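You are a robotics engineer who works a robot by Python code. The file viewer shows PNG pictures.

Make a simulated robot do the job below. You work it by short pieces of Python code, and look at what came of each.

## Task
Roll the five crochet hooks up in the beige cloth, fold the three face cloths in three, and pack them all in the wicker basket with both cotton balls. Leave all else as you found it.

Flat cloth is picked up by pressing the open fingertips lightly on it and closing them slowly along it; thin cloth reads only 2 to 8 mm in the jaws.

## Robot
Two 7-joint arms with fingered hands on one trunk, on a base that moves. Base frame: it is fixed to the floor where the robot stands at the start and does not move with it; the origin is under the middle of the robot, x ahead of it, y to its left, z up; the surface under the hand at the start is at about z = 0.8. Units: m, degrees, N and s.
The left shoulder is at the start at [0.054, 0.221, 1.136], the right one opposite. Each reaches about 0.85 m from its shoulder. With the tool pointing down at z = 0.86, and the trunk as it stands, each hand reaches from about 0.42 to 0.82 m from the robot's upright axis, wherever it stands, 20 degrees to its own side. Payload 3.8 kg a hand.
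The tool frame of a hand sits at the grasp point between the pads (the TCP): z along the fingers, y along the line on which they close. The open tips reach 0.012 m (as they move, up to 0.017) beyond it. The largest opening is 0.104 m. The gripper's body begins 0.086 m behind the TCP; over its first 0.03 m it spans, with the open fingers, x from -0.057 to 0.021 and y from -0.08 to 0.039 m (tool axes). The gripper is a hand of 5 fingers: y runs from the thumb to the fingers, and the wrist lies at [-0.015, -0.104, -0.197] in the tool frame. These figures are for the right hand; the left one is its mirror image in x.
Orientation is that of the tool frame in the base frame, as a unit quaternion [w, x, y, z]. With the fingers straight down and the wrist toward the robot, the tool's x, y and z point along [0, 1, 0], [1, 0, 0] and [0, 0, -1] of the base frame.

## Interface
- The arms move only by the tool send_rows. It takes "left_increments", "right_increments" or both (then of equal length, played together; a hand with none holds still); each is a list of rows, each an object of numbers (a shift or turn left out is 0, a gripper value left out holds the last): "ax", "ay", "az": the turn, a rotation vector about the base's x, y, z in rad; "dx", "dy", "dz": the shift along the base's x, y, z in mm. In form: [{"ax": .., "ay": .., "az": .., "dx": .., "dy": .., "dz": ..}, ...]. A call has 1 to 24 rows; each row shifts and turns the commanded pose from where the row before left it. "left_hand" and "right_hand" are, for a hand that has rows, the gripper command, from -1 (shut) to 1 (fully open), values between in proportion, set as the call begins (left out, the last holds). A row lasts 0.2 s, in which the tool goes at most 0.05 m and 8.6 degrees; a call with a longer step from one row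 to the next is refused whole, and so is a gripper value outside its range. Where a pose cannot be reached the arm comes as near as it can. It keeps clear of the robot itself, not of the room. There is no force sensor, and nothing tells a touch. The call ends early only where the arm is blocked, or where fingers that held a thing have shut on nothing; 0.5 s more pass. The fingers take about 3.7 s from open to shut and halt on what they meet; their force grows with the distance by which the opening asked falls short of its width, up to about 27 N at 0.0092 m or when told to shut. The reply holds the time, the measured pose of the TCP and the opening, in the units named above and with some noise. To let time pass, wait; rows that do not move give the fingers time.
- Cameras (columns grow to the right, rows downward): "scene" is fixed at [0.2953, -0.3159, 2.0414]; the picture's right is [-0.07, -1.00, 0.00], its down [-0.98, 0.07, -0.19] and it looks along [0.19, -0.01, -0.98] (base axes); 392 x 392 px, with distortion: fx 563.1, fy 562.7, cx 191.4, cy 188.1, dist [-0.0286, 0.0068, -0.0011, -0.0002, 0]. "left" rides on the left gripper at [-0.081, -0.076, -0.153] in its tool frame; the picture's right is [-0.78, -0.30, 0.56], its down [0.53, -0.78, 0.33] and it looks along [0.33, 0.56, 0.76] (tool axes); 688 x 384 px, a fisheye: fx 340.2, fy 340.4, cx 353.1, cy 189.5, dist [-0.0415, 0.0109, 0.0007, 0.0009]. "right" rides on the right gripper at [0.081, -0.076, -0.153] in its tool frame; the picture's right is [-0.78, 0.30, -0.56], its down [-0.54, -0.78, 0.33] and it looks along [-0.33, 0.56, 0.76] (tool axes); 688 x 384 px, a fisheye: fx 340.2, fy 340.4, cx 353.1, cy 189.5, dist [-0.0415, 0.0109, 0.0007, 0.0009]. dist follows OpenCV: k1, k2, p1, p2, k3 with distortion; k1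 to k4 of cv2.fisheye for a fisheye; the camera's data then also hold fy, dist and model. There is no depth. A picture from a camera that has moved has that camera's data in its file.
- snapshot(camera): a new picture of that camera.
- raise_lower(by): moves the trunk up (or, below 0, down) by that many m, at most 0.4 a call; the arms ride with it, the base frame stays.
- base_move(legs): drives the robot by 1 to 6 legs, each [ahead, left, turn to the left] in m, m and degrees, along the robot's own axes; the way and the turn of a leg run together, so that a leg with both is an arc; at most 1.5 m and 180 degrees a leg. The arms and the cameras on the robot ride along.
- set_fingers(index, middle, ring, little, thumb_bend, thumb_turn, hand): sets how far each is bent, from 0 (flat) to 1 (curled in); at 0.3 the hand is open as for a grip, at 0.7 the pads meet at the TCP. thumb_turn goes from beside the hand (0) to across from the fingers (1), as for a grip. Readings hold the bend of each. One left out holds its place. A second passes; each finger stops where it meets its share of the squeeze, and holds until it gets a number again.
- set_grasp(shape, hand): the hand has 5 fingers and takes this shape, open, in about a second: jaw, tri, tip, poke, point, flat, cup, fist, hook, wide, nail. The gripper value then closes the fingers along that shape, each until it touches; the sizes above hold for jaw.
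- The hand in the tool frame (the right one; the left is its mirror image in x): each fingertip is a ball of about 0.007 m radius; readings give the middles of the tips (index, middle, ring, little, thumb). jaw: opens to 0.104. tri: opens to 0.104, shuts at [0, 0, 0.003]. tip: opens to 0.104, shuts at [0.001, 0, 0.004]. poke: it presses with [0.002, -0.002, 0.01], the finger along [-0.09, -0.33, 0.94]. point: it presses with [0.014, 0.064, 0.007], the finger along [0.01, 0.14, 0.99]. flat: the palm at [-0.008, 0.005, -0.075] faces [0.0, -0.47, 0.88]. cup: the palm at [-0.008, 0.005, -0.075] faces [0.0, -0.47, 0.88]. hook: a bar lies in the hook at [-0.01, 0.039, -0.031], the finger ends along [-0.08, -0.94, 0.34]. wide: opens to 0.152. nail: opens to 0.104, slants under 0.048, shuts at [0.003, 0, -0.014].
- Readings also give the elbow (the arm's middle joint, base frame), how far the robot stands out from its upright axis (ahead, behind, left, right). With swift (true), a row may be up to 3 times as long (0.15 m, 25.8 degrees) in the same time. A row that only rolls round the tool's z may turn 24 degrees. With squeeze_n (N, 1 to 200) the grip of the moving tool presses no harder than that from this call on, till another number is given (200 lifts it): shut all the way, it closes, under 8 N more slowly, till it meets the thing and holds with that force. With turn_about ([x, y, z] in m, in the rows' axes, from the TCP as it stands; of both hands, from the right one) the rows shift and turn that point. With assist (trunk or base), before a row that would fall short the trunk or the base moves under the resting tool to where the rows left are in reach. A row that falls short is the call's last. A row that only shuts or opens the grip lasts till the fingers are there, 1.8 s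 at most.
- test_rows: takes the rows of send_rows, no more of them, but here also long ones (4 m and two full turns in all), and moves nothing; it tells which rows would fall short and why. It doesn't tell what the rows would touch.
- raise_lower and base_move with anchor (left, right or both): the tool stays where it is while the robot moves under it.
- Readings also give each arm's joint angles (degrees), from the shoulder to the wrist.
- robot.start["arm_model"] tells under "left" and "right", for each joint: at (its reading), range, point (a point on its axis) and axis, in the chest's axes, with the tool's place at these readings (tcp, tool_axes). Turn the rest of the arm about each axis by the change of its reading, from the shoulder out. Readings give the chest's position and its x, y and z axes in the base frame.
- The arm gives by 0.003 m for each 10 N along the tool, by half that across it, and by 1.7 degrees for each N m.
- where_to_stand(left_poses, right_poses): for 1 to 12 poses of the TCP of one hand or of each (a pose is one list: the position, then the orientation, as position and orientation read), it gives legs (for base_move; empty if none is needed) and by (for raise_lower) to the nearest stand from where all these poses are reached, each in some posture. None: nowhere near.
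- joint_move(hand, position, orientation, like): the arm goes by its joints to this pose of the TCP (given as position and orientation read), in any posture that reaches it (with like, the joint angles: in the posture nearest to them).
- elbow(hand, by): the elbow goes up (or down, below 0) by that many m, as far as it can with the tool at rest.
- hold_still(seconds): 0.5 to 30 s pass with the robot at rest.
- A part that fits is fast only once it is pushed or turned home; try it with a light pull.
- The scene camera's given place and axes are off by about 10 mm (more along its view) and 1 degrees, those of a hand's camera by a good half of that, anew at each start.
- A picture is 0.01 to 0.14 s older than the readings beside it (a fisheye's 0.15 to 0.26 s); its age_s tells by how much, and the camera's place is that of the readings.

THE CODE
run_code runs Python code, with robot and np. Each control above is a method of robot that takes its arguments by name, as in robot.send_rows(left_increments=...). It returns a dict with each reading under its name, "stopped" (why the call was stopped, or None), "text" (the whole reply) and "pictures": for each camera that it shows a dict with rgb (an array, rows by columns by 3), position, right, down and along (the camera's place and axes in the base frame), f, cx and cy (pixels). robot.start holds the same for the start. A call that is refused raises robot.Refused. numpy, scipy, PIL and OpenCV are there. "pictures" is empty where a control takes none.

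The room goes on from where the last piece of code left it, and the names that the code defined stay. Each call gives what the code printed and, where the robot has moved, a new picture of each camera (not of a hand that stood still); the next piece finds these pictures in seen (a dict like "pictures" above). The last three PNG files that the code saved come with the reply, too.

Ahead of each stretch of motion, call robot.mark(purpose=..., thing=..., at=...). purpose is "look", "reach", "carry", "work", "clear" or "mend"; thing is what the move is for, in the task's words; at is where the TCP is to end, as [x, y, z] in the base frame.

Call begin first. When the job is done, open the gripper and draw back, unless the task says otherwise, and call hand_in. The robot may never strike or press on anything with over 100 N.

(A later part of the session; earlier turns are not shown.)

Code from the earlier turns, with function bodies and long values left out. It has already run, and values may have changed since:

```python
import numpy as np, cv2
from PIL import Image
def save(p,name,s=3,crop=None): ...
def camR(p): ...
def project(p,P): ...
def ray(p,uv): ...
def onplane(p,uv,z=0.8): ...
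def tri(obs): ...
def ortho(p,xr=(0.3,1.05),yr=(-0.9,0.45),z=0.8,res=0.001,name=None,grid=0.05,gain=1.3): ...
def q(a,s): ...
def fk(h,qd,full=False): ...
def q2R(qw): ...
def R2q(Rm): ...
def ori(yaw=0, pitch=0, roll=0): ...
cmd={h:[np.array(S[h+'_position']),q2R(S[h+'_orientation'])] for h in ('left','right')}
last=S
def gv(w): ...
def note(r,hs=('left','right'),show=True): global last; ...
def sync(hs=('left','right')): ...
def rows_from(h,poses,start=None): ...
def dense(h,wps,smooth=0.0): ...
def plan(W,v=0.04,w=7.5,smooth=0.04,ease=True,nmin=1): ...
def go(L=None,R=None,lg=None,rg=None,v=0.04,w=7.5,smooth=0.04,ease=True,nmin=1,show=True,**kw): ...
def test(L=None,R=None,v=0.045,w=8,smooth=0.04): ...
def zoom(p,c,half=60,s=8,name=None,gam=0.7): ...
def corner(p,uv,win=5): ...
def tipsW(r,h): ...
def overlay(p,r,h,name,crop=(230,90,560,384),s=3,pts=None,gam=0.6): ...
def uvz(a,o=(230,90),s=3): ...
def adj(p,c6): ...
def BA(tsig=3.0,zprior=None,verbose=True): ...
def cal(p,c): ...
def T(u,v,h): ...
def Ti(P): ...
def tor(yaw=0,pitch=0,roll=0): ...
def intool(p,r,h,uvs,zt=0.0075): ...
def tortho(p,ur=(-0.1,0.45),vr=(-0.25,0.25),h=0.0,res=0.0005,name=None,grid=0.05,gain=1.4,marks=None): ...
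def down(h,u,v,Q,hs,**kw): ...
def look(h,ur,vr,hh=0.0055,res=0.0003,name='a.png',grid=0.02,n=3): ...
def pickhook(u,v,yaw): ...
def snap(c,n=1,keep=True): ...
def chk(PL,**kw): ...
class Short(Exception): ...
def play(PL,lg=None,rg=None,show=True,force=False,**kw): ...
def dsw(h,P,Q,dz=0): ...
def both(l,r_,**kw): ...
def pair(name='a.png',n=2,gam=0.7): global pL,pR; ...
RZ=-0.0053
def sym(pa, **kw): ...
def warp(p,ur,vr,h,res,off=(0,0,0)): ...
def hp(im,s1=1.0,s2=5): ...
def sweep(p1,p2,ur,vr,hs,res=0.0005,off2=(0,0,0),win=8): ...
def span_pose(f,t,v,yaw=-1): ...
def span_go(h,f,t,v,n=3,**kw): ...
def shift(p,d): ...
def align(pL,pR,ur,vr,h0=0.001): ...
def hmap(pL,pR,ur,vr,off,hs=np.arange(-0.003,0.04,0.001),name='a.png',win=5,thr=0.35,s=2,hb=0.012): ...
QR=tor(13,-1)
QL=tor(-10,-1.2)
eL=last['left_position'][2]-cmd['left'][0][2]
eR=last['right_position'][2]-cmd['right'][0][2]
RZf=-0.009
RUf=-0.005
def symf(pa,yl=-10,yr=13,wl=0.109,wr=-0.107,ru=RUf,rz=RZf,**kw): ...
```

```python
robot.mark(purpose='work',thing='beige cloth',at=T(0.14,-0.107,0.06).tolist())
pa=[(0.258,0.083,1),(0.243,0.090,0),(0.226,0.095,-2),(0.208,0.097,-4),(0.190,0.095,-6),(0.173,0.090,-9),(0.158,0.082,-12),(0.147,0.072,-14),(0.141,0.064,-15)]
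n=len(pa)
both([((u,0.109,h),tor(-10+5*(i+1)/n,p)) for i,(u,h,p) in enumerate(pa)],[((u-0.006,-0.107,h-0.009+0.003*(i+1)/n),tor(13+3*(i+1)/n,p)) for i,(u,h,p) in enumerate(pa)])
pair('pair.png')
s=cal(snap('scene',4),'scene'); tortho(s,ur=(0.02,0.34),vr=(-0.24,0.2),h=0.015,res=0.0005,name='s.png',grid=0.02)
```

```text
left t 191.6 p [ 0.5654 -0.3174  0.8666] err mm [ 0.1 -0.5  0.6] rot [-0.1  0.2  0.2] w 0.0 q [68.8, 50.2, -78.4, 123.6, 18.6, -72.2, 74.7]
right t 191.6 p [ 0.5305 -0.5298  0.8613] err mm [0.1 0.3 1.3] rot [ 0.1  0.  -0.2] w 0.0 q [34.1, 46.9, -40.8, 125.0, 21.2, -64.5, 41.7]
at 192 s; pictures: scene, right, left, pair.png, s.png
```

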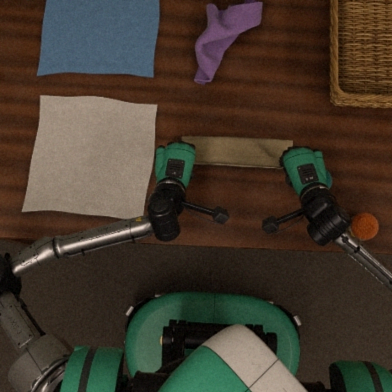

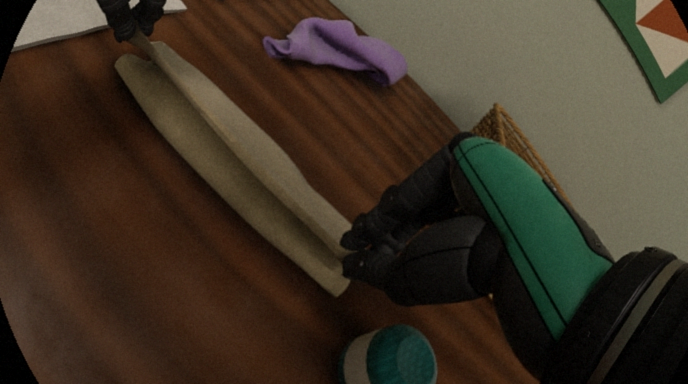

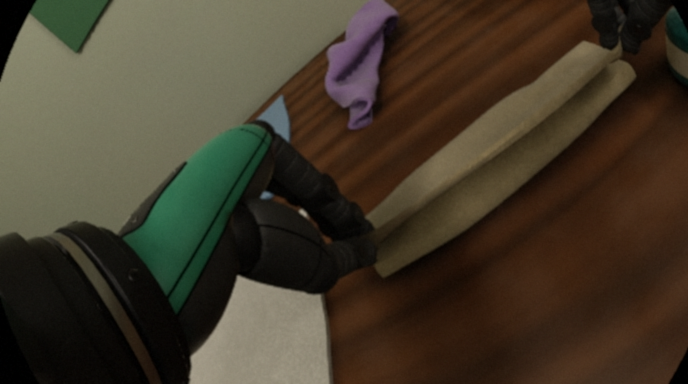

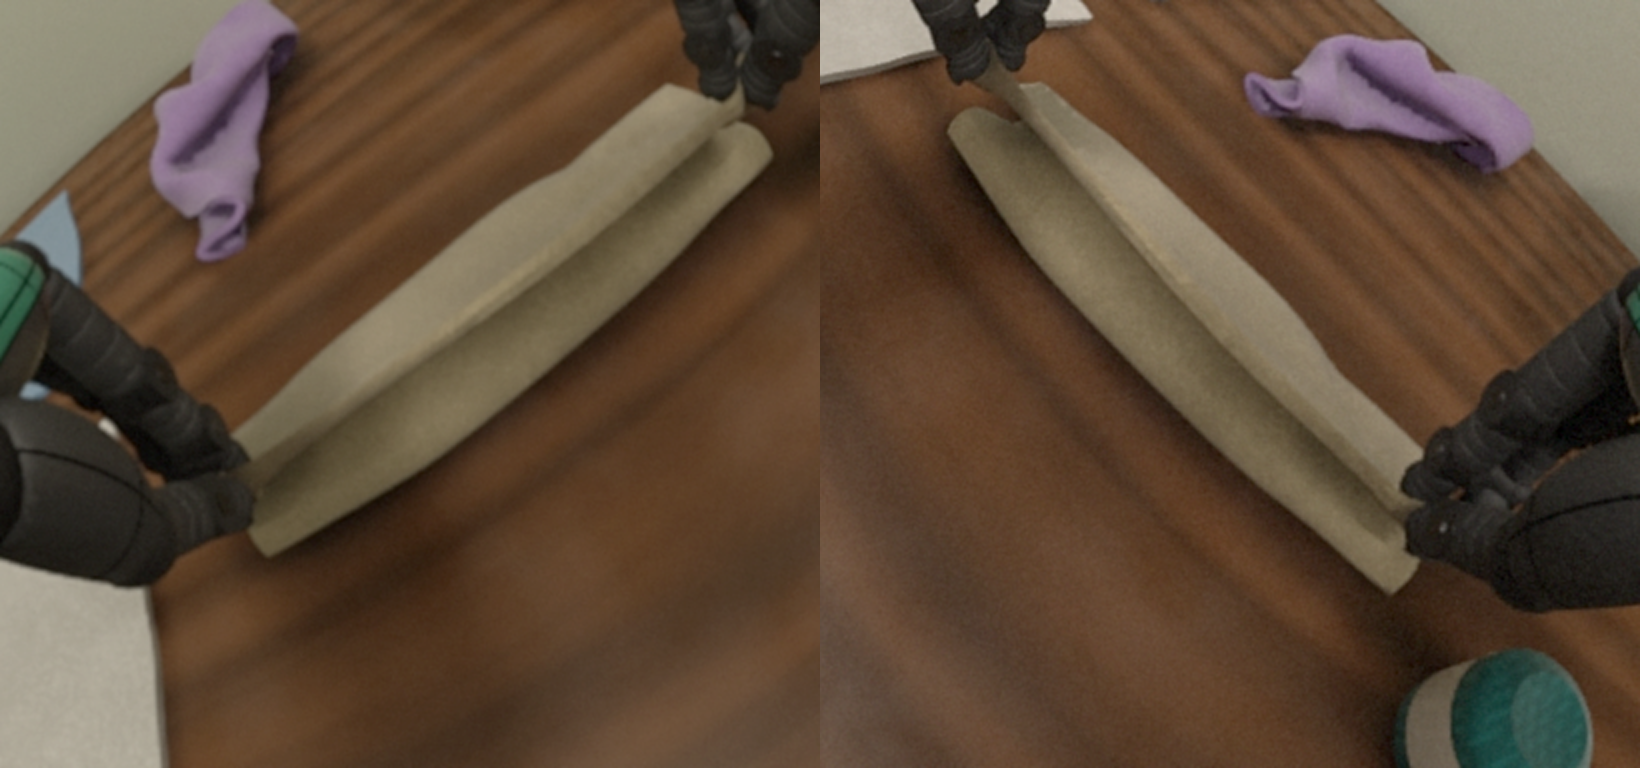

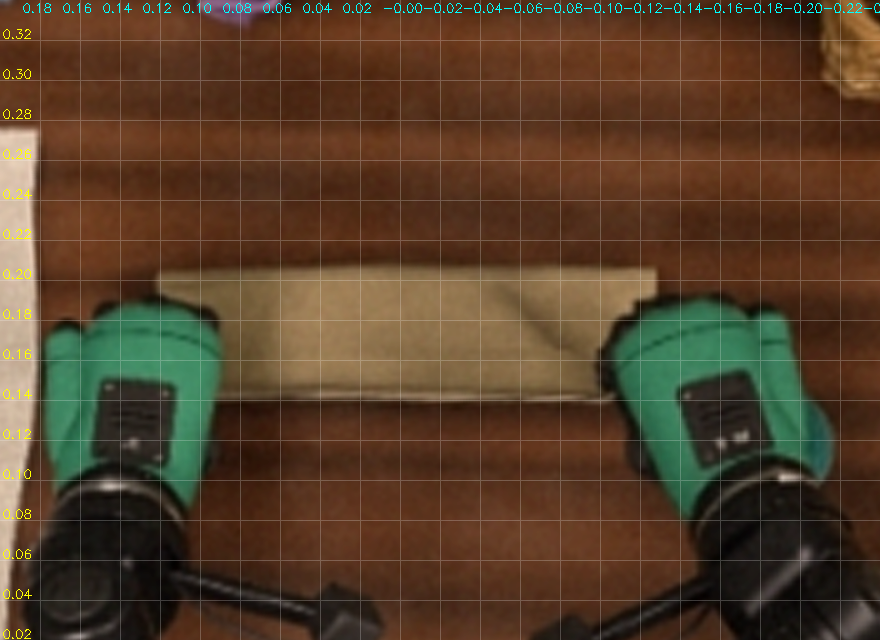

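```python
robot.mark(purpose='work',thing='beige cloth',at=T(0.124,-0.107,0.02).tolist())
pa=[(0.136,0.057,-16),(0.131,0.048,-17),(0.128,0.038,-18),(0.128,0.030,-18),(0.129,0.026,-18)]
both([((u,0.109,h),tor(-5,p)) for i,(u,h,p) in enumerate(pa)],[((u-0.006,-0.107,h-0.006),tor(17+1.5*i,p)) for i,(u,h,p) in enumerate(pa)])
pair('pair.png')
s=cal(snap('scene',4),'scene'); tortho(s,ur=(0.02,0.34),vr=(-0.24,0.2),h=0.015,res=0.0005,name='s.png',grid=0.02)
```

```text
left t 193.9 p [ 0.5536 -0.3157  0.8284] err mm [ 0.2 -0.4  0.4] rot [0.3 0.1 0.2] w 0.0 q [63.0, 50.6, -81.4, 123.8, 6.9, -69.8, 79.7]
right t 193.9 p [ 0.5188 -0.5273  0.8228] err mm [0.2 1.2 0.8] rot [0.3 0.2 0.1] w 0.0 q [27.8, 51.5, -41.9, 123.6, 20.3, -49.6, 38.4]
at 195 s; pictures: scene, right, left, pair.png, s.png
```

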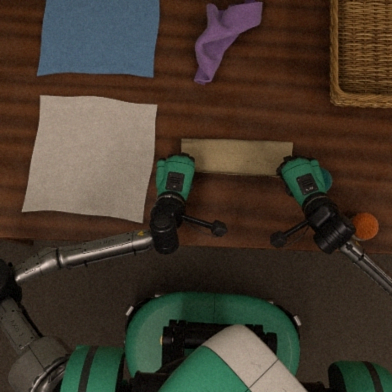

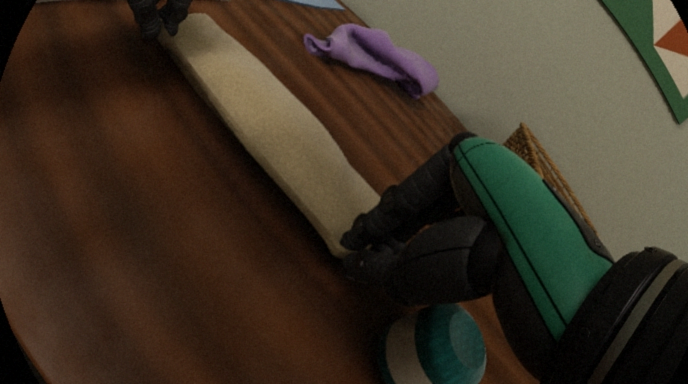

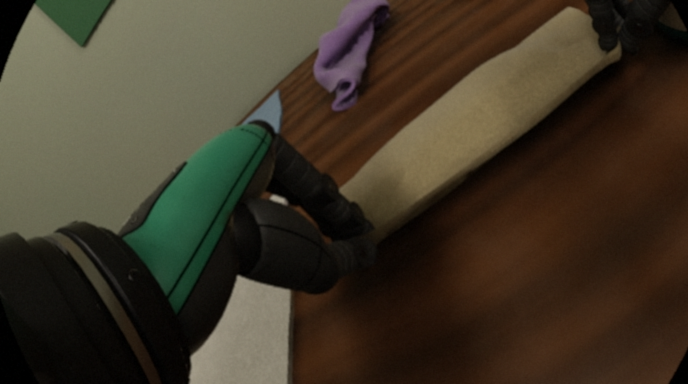

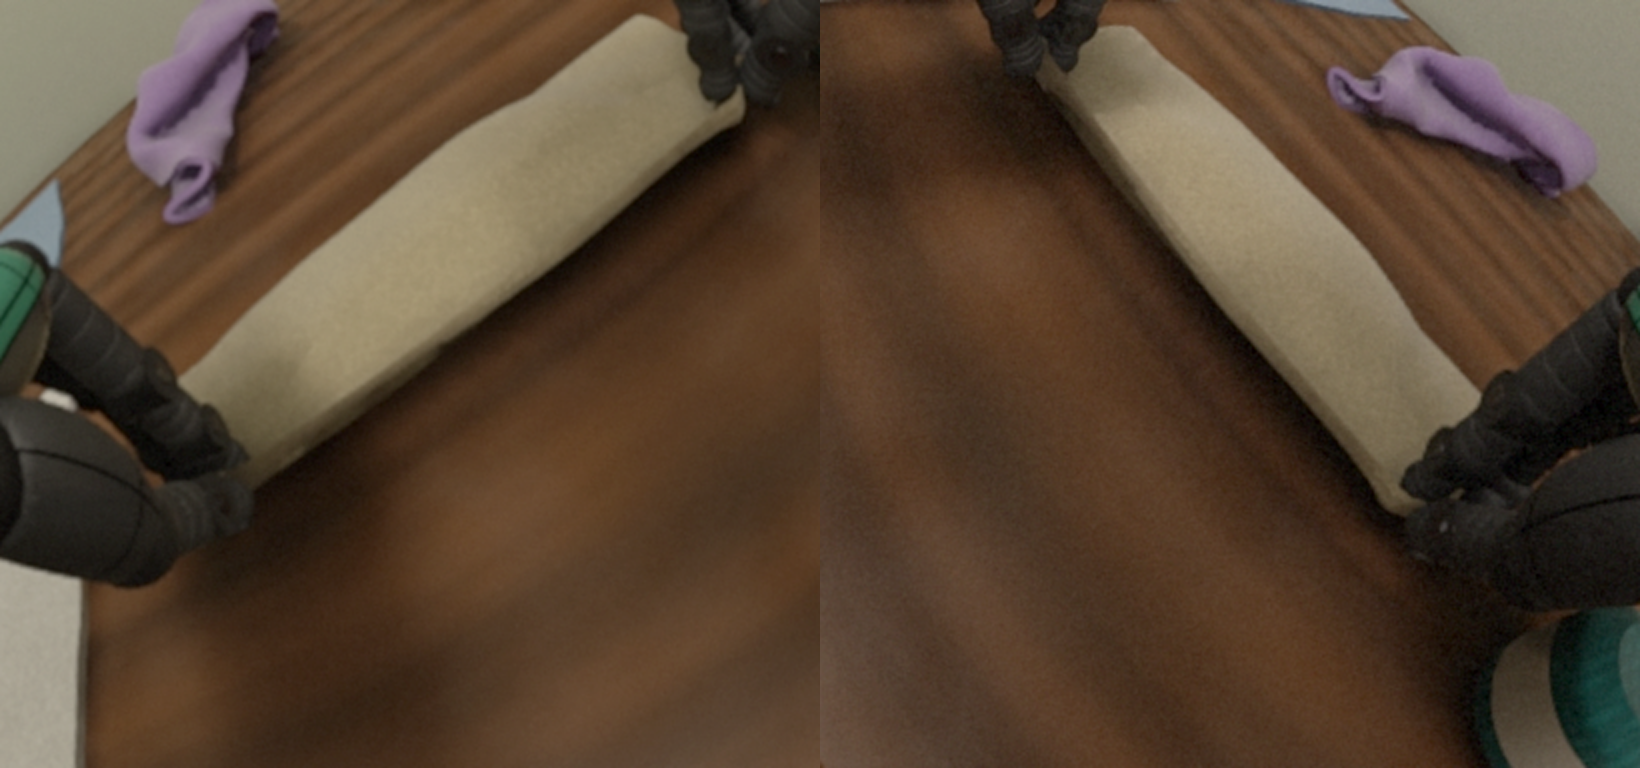

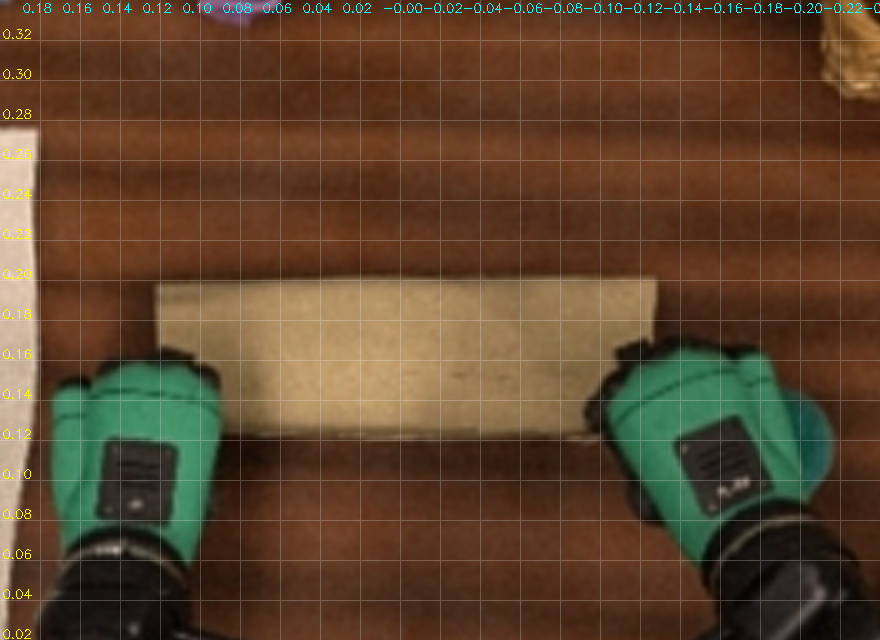

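```python
robot.mark(purpose='clear',thing='beige cloth',at=T(0.11,-0.10,0.07).tolist())
pa=[(0.127,0.026,-18),(0.123,0.026,-17),(0.119,0.027,-16),(0.116,0.030,-14),(0.114,0.037,-11),(0.115,0.048,-8),(0.118,0.060,-5)]
both([((u,0.109+0.002*max(i-3,0),h),tor(-5,p)) for i,(u,h,p) in enumerate(pa)],[((u-0.006,-0.107+0.002*max(i-1,0),h-0.006),tor(23-1.5*max(i-3,0),p)) for i,(u,h,p) in enumerate(pa)],lg=gv(0.036),rg=gv(0.036))
pair('pair.png',n=3)
s=cal(snap('scene',4),'scene'); tortho(s,ur=(0.02,0.34),vr=(-0.24,0.2),h=0.015,res=0.0005,name='s.png',grid=0.02)
```

```text
left t 196.5 p [ 0.5441 -0.3081  0.8619] err mm [ 0.8 -0.3 -0.1] rot [0.2 0.3 0. ] w 0.0365 q [70.8, 50.5, -76.6, 123.3, 32.1, -75.9, 69.6]
right t 196.5 p [ 0.5095 -0.5167  0.8558] err mm [ 0.5  0.4 -0.2] rot [0.2 0.1 0. ] w 0.0375 q [39.4, 44.8, -43.0, 123.9, 31.2, -74.0, 37.5]
at 197 s; pictures: scene, right, left, pair.png, s.png
```

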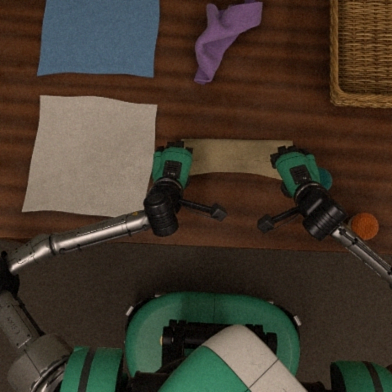

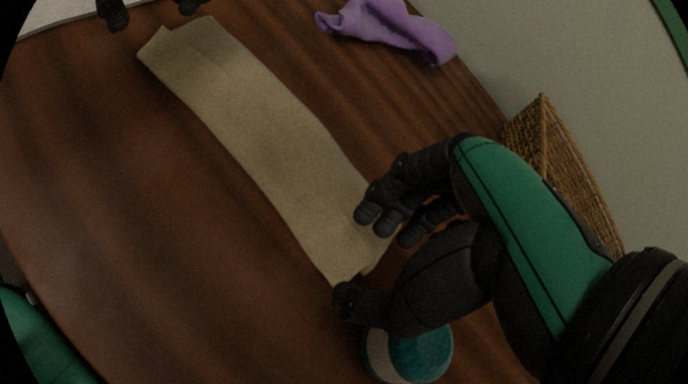

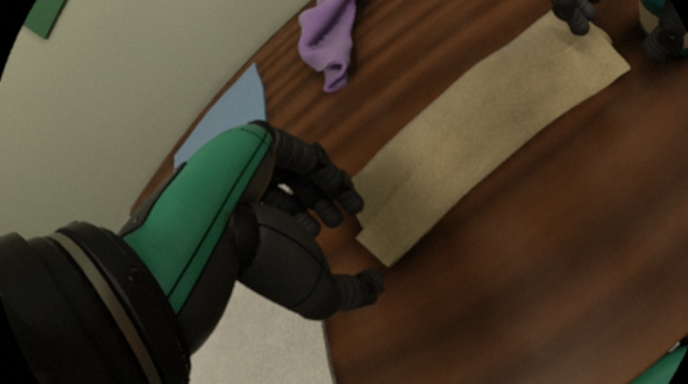

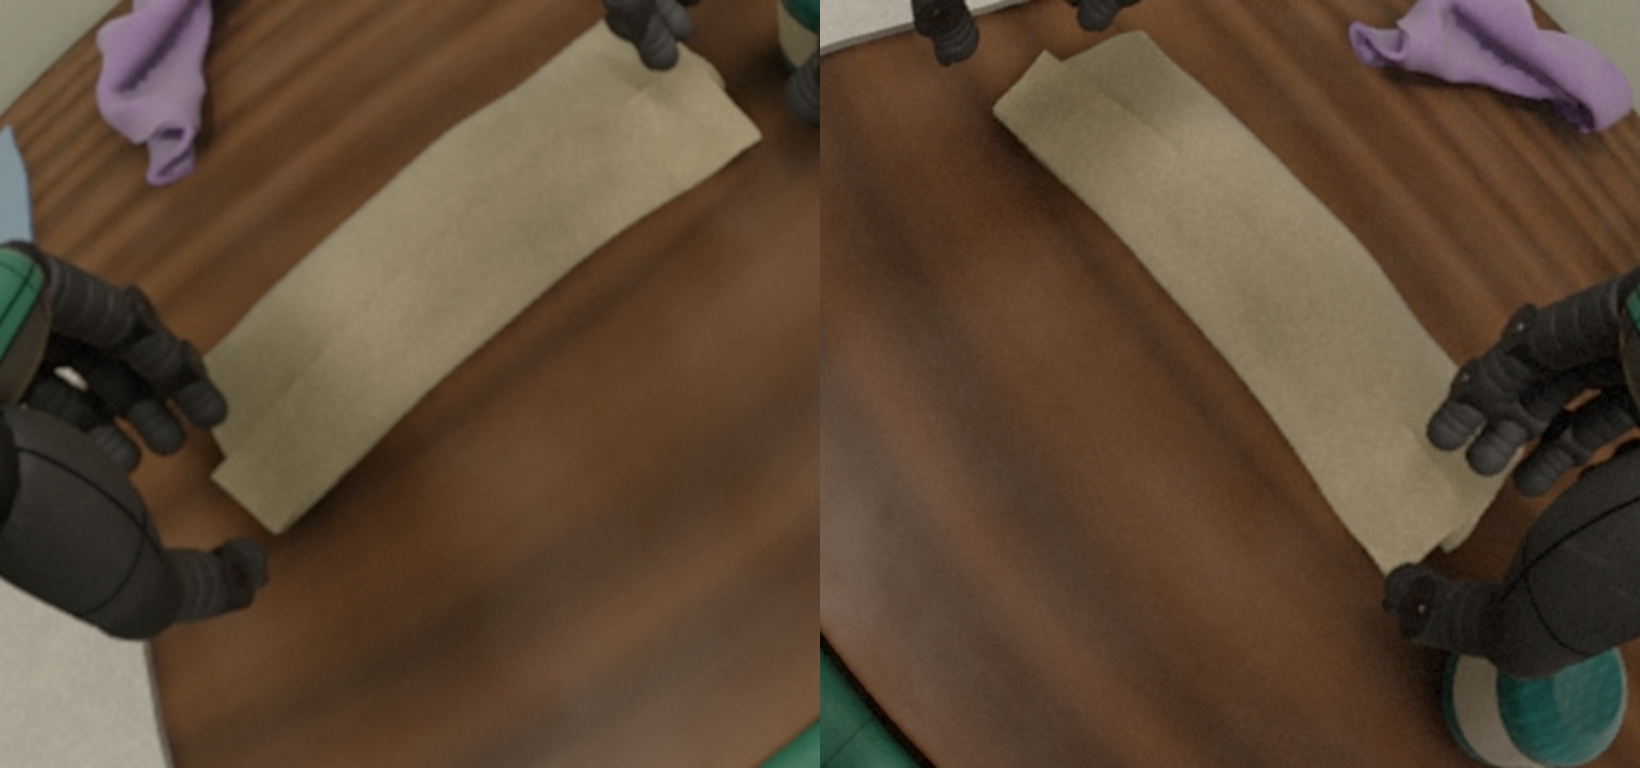

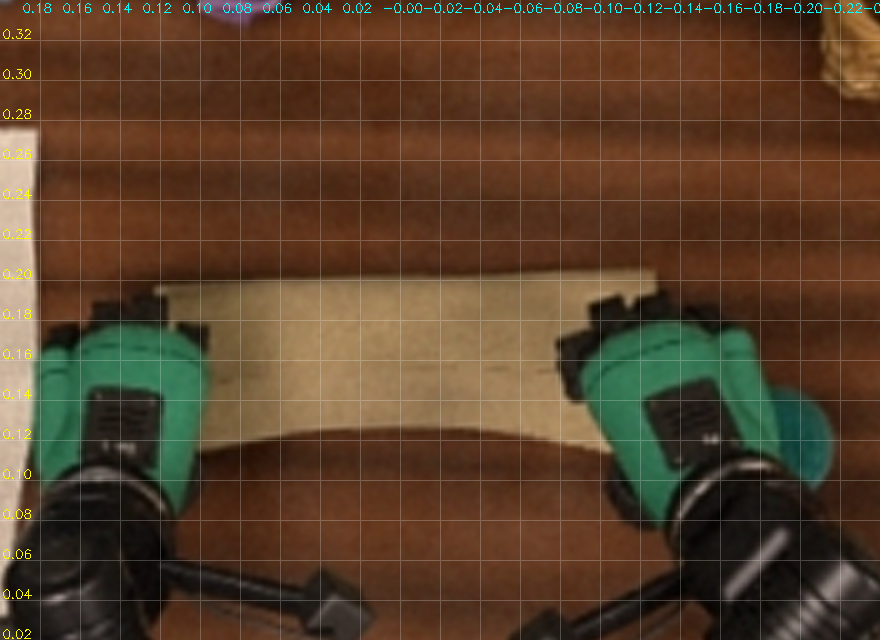

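```python
pL=cal(snap('left',8),'left'); pR=cal(snap('right',8),'right')
RZ0=RZ
for rz in (-0.0053,):
    off,sc=align(pL,pR,(0.04,0.10),(-0.04,0.04),h0=0.0); print(off,sc)
    off,sc=align(pL,pR,(0.22,0.28),(-0.04,0.04),h0=0.0); print(off,sc)
off=(-0.0065,-0.004,-0.0053)
H,Cm=hmap(pL,pR,(0.09,0.23),(-0.13,0.13),off,hs=np.arange(-0.003,0.05,0.001),name='h.png',win=5,thr=0.3,hb=0.02)
us=np.arange(0.23,0.09,-0.0005); vs=np.arange(0.13,-0.13,-0.0005)
for v0 in (0.09,0.06,0.03,0,-0.03,-0.06,-0.09):
    j=np.abs(vs-v0)<0.012
    print(v0,' '.join('%d:%d(%.1f)'%(round(u*1000), int(np.median(H[i,j])*1000), float(np.median(Cm[i,j]))) for i,u in enumerate(us) if i%12==0 and 0.11<u<0.215))
```

```text
(np.float64(-0.006000000000000002), np.float64(-0.0015000000000000013), -0.0053) 0.3563633859157562
(np.float64(-0.0020000000000000018), np.float64(0.009999999999999998), -0.0053) 0.8337525129318237
0.09 212:40(0.7) 206:47(0.8) 200:49(0.8) 194:33(0.8) 188:37(0.9) 182:40(1.0) 176:41(1.0) 170:45(0.9) 164:49(0.8) 158:33(0.6) 152:33(0.7) 146:38(0.7) 140:24(0.7) 134:21(0.7) 128:16(0.9) 122:15(1.0) 116:15(1.0)
0.06 212:49(0.7) 206:45(0.7) 200:30(0.7) 194:36(0.8) 188:40(1.0) 182:43(1.0) 176:44(1.0) 170:48(0.9) 164:36(0.6) 158:34(0.6) 152:37(0.5) 146:30(0.6) 140:0(0.8) 134:6(0.8) 128:14(1.0) 122:14(1.0) 116:16(0.9)
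0.03 212:49(0.8) 206:43(0.7) 200:33(0.7) 194:38(0.8) 188:43(0.9) 182:46(1.0) 176:47(1.0) 170:49(0.9) 164:37(0.7) 158:37(0.6) 152:36(0.6) 146:31(0.7) 140:2(0.7) 134:14(0.9) 128:15(1.0) 122:17(1.0) 116:22(0.9)
0 212:49(0.8) 206:29(0.7) 200:34(0.8) 194:40(0.9) 188:44(1.0) 182:46(1.0) 176:48(1.0) 170:49(0.8) 164:34(0.7) 158:36(0.6) 152:32(0.6) 146:28(0.7) 140:3(0.8) 134:12(0.9) 128:16(1.0) 122:17(1.0) 116:22(0.9)
-0.03 212:48(0.8) 206:29(0.7) 200:33(0.8) 194:39(0.8) 188:45(0.8) 182:49(0.8) 176:45(0.7) 170:49(0.7) 164:34(0.6) 158:33(0.5) 152:32(0.6) 146:26(0.7) 140:-1(0.8) 134:12(0.9) 128:15(0.9) 122:19(1.0) 116:27(1.0)
-0.06 212:48(0.8) 206:25(0.8) 200:30(0.8) 194:34(0.9) 188:40(0.9) 182:43(1.0) 176:45(0.9) 170:49(0.9) 164:33(0.6) 158:31(0.6) 152:30(0.7) 146:23(0.7) 140:-3(0.8) 134:2(0.9) 128:1(0.9) 122:7(0.9) 116:3(0.9)
-0.09 212:32(0.5) 206:2(0.5) 200:1(0.6) 194:32(0.4) 188:17(0.4) 182:44(0.5) 176:24(0.5) 170:45(0.6) 164:15(0.6) 158:24(0.6) 152:25(0.7) 146:22(0.7) 140:17(0.8) 134:-3(0.8) 128:9(0.9) 122:12(0.9) 116:16(1.0)
at 197 s; pictures: h.png
```

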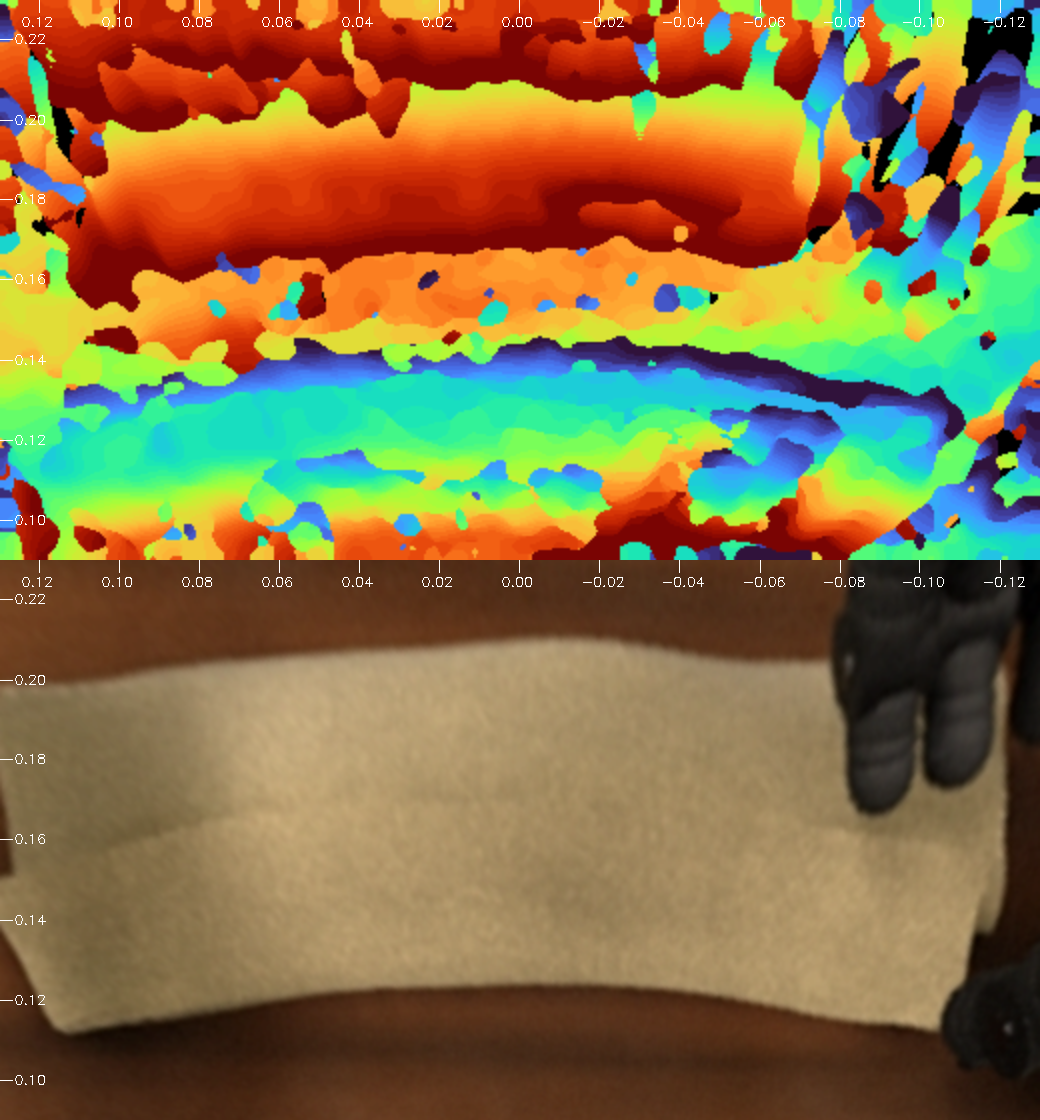

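```python
def crop(p,x0,y0,w,h,s=5,gam=0.7):
    im=np.clip((p['rgb'][y0:y0+h,x0:x0+w]/255.)**gam*255,0,255).astype(np.uint8)
    im=cv2.resize(im,None,fx=s,fy=s,interpolation=cv2.INTER_CUBIC)
    for x in range((x0//20+1)*20,x0+w,20): cv2.line(im,(int((x-x0+.5)*s),0),(int((x-x0+.5)*s),8),(255,255,0),1); cv2.putText(im,str(x),(int((x-x0)*s)-12,22),0,0.45,(255,255,0),1)
    for y in range((y0//20+1)*20,y0+h,20): cv2.line(im,(0,int((y-y0+.5)*s)),(8,int((y-y0+.5)*s)),(255,255,0),1); cv2.putText(im,str(y),(10,int((y-y0)*s)+6),0,0.45,(255,255,0),1)
    return im
Image.fromarray(np.vstack([np.hstack([crop(pL,330,170,140,110),crop(pR,115,0,140,110)]),np.hstack([crop(pL,520,0,140,110),crop(pR,280,200,140,110)])])).save('c.png')
```

```text
at 197 s; pictures: c.png
```

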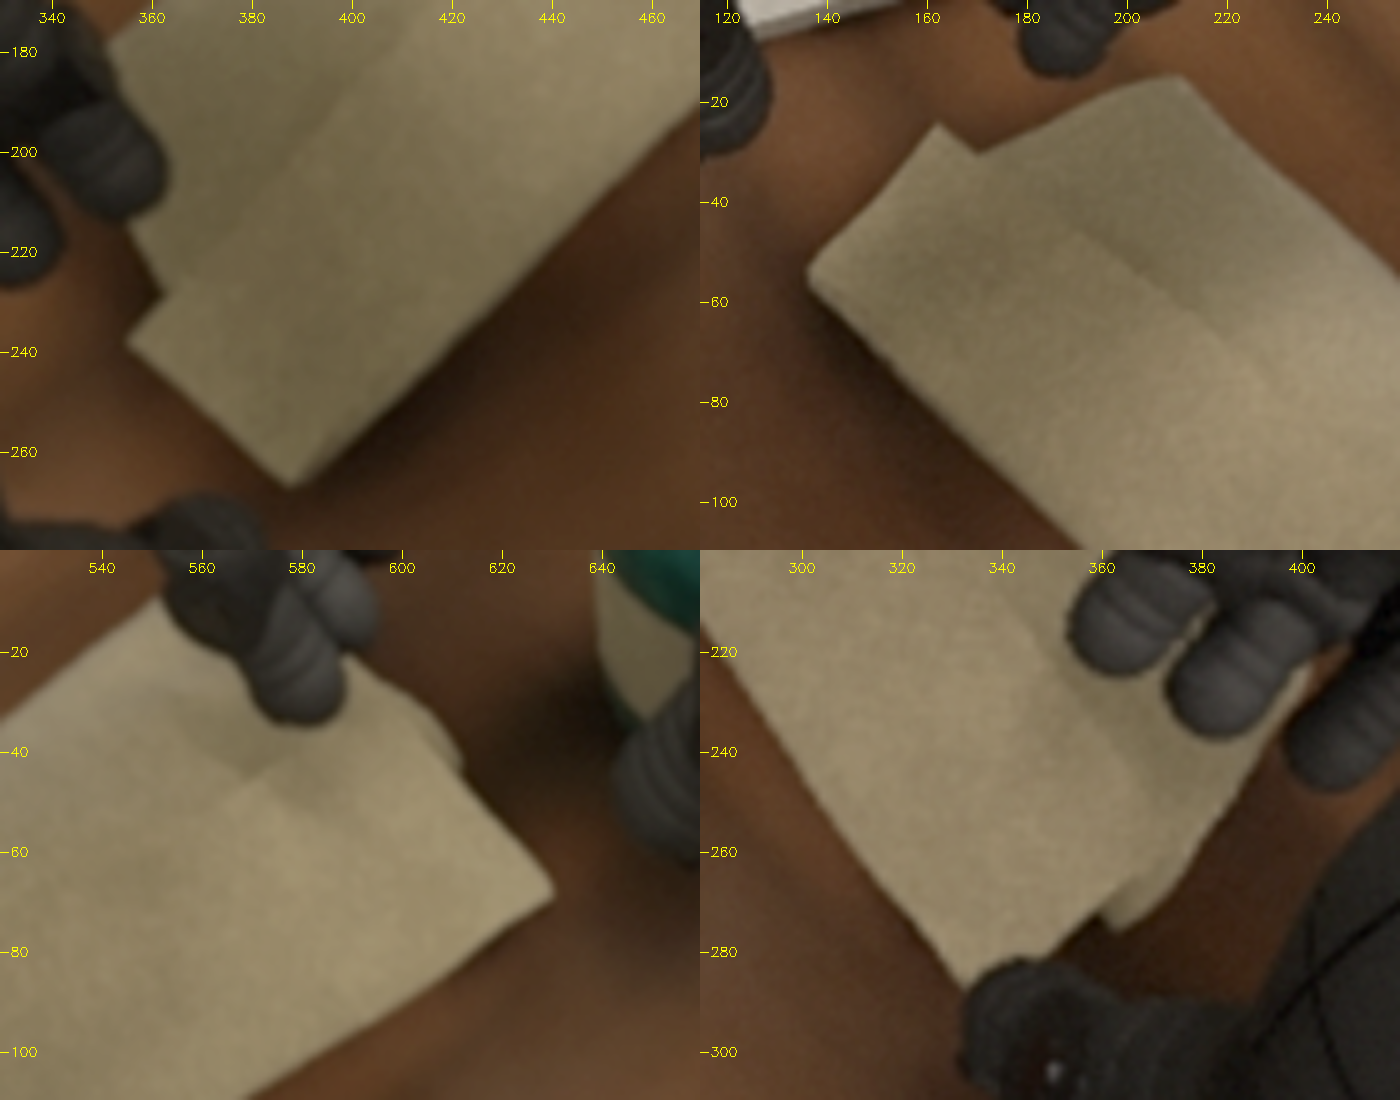

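```python
pRs=shift(pR,(0.0065,0.003,0.0053))
for nm,a,b in [('Lhem',(354.6,238),(162,24)),('Lcrest',(387.5,267),(136,55)),('Rcrest',(630.5,68),(334,289)),('Rbight',(612,42),(363,275.5))]:
    X,e=tri([(pL,a),(pRs,b)]); print(nm,Ti(X).round(4),np.round(e,4))
for nm,p,uv,h in [('R hem edge',pRs,(372,254),0.022),('R hem edge2',pRs,(350,223),0.025),('R hem edgeL',pL,(570,46),0.025),('L hem edge',pL,(380,207),0.028),('L far',pRs,(211,15),0.022)]:
    print(nm,Ti(onplane(p,uv,0.802+h)[0]).round(4))
print(Ti(cmd['left'][0]),Ti(cmd['right'][0]))
```

```text
Lhem [0.1416 0.1275 0.0295] [0.0004 0.0004]
Lcrest [0.1173 0.1214 0.0112] [0.0002 0.0002]
Rcrest [ 0.1167 -0.1097  0.0121] [0.0002 0.0002]
Rbight [ 0.1452 -0.1231  0.0093] [0.0002 0.0002]
R hem edge [ 0.1554 -0.1142  0.022 ]
R hem edge2 [ 0.1574 -0.0856  0.025 ]
R hem edgeL [ 0.1569 -0.0837  0.025 ]
L hem edge [0.1502 0.1013 0.028 ]
L far [0.1969 0.1276 0.022 ]
[0.118 0.115 0.06 ] [ 0.112 -0.097  0.054]
at 197 s; pictures: none, as the robot has not moved
```

```python
robot.mark(purpose='reach',thing='roll of crochet hooks',at=T(0.163,0.001,0.008).tolist())
QR=tor(0,0)
go(L=[(T(0.11,0.20,0.085),tor(-10,-4)),(T(0.11,0.25,0.09),tor(-12,-4))],R=[(T(0.135,-0.055,0.075),tor(9,-2)),(T(0.163,0.001,0.055),QR)],rg=gv(0.078),v=0.03)
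p=cal(snap('right',4),'right')
a=tortho(p,ur=(0.06,0.26),vr=(-0.14,0.14),h=0.007,res=0.0004,grid=0.02,marks=[Ti(t) for t in tipsW(last,'right')],name='o.png')
print([Ti(t).round(4).tolist() for t in tipsW(last,'right')])
```

```text
left t 198.1 p [ 0.5541 -0.1725  0.8919] err mm [ 0.6  0.5 -0.1] rot [0.1 0.1 0.1] w 0.0365 q [69.7, 78.1, -69.8, 127.0, 52.4, -55.6, 45.9]
right t 198.1 p [ 0.5735 -0.4269  0.8571] err mm [ 0.8 -0.1  0.1] rot [-0.2  0.4 -0. ] w 0.0767 q [53.0, 16.8, -52.4, 101.3, 16.4, -92.5, 52.9]
[[0.2101, 0.0062, 0.0507], [0.2096, -0.0104, 0.0509], [0.2111, -0.0266, 0.055], [0.2118, -0.0423, 0.0686], [0.1166, 0.0015, 0.0529]]
at 198 s; pictures: scene, right, left, o.png
```

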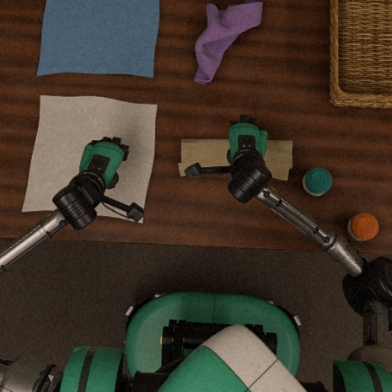

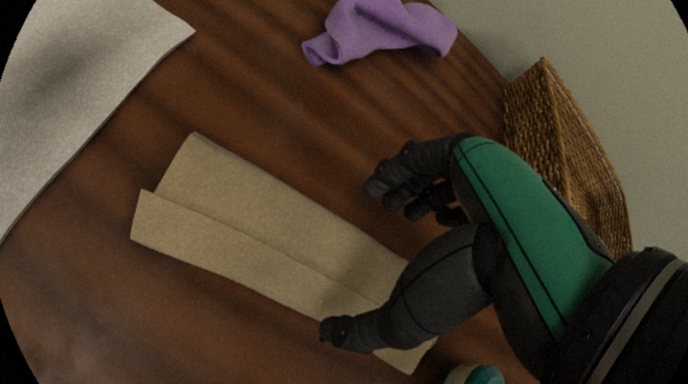

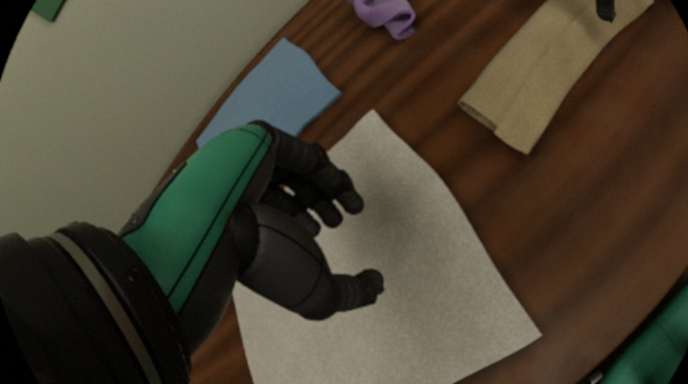

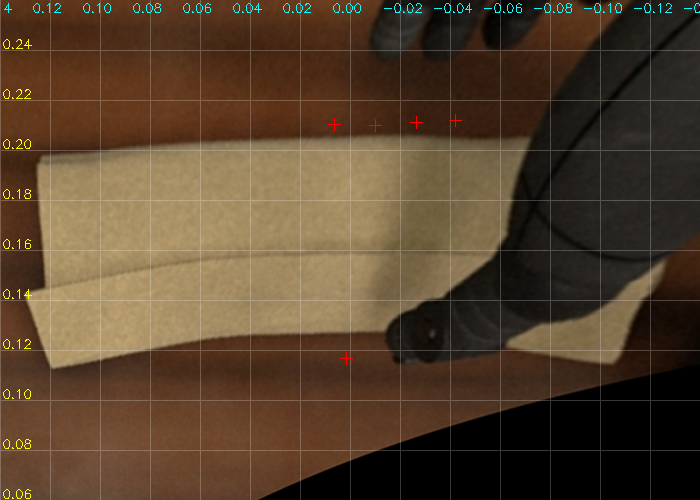

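```python
pL=cal(snap('left',6),'left')
Image.fromarray(crop(pL,440,0,240,170,s=6)).save('c.png')
```

```text
at 198 s; pictures: c.png
```

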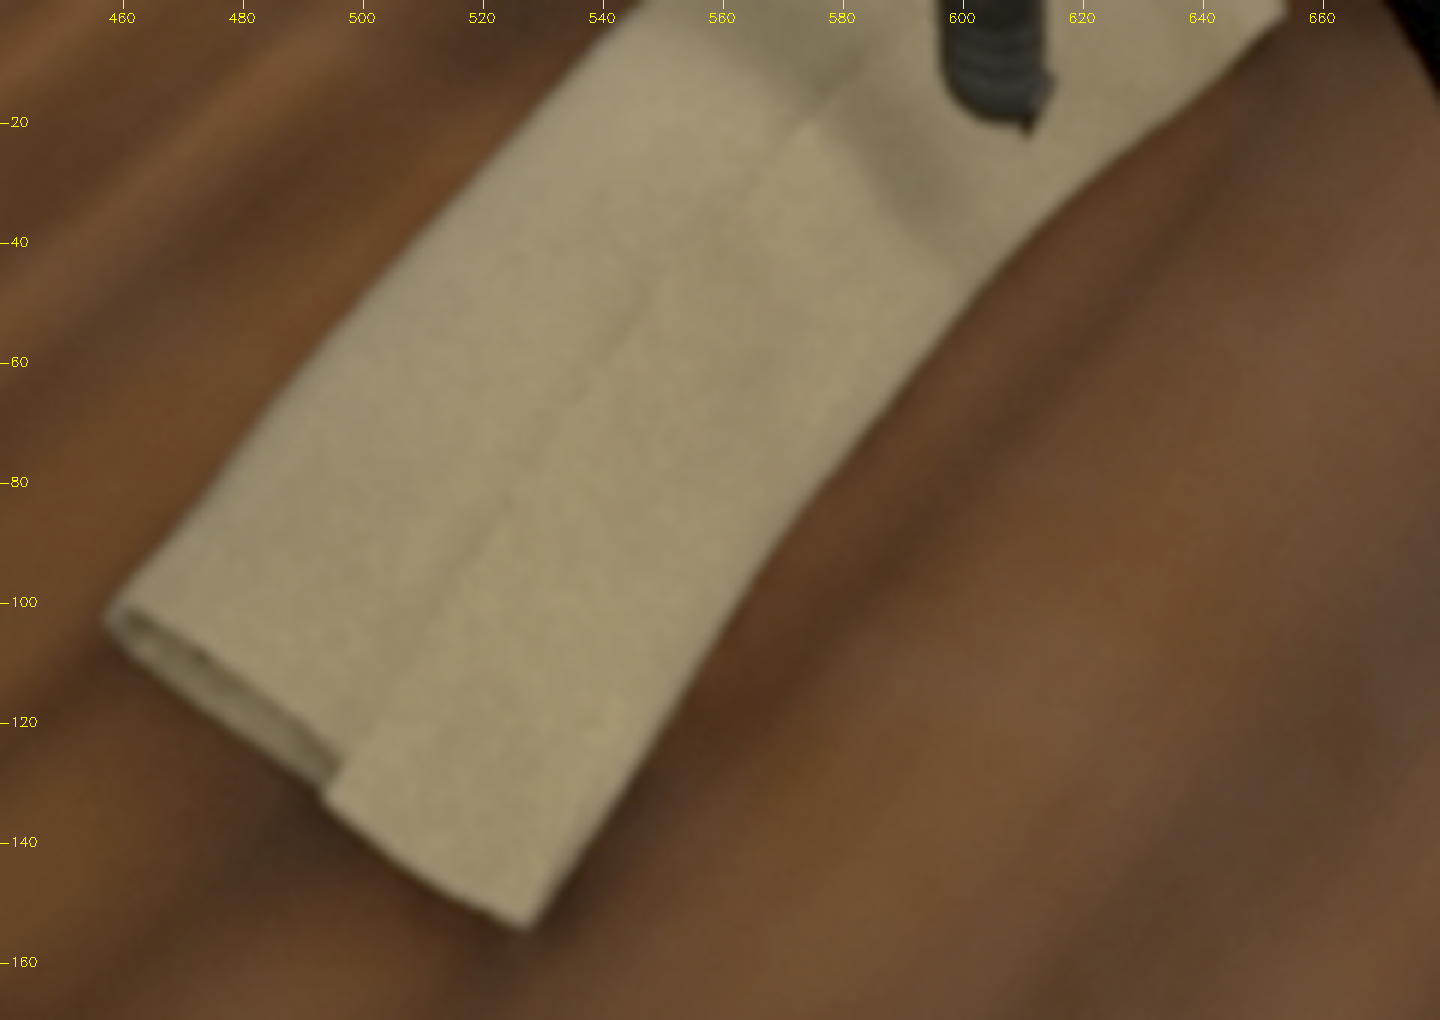

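```python
play({'right':[(T(u,0.001,h),QR) for u,h in [(0.166,0.045),(0.169,0.032),(0.171,0.021),(0.173,0.013),(0.174,0.0085)]]})
pL=cal(snap('left',3),'left'); pR=cal(snap('right',3),'right')
Image.fromarray(np.hstack([crop(pL,440,0,240,200,s=3.5),crop(pR,130,80,280,200,s=3.5)])).save('c.png')
```

```text
right t 199.5 p [ 0.5842 -0.4281  0.8101] err mm [ 0.6  0.2 -0.4] rot [-0.1  0.3  0.2] w 0.0767 q [51.0, 17.2, -55.1, 96.0, 14.5, -85.1, 53.9]
at 200 s; pictures: scene, right, c.png
```

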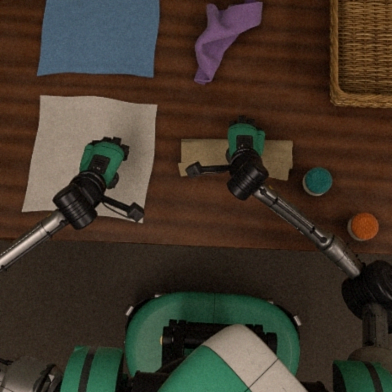

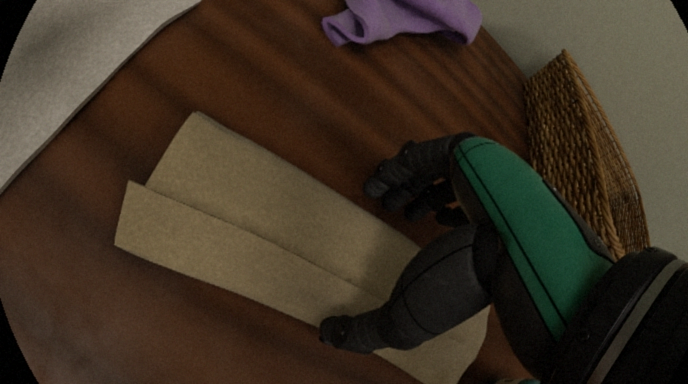

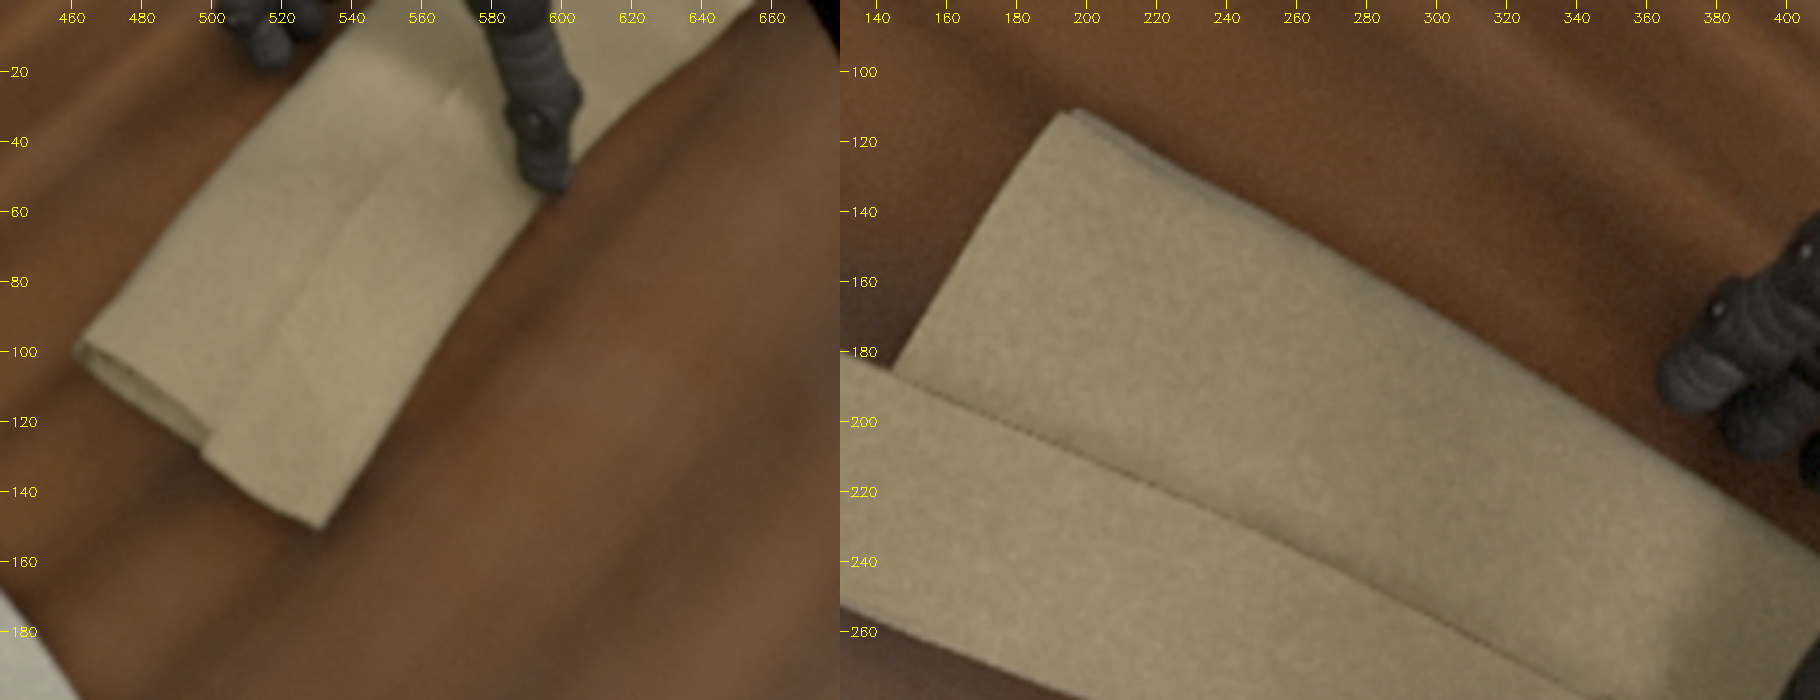

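```python
play({'right':[(T(0.173,0.001,0.008),QR)]*8},rg=gv(0.02),squeeze_n=8)
print(last['right_fingertips'])
pL=cal(snap('left',3),'left'); pR=cal(snap('right',3),'right')
Image.fromarray(np.hstack([crop(pL,440,0,240,200,s=3.5),crop(pR,90,90,420,290,s=700/290)[:700]])).save('c.png')
```

```text
right t 201.6 p [ 0.5828 -0.4276  0.8125] err mm [0.2 0.6 2.5] rot [0.1 0.4 0.2] w 0.0429 q [50.9, 17.2, -54.8, 96.4, 14.7, -85.4, 54.0]
[[0.0075, 0.0261, 0.0035], [-0.0108, 0.0268, 0.0036], [-0.0283, 0.0243, 0.0002], [-0.0418, 0.0222, -0.0118], [-0.0002, -0.0348, 0.0031]]
at 202 s; pictures: scene, right, c.png
```

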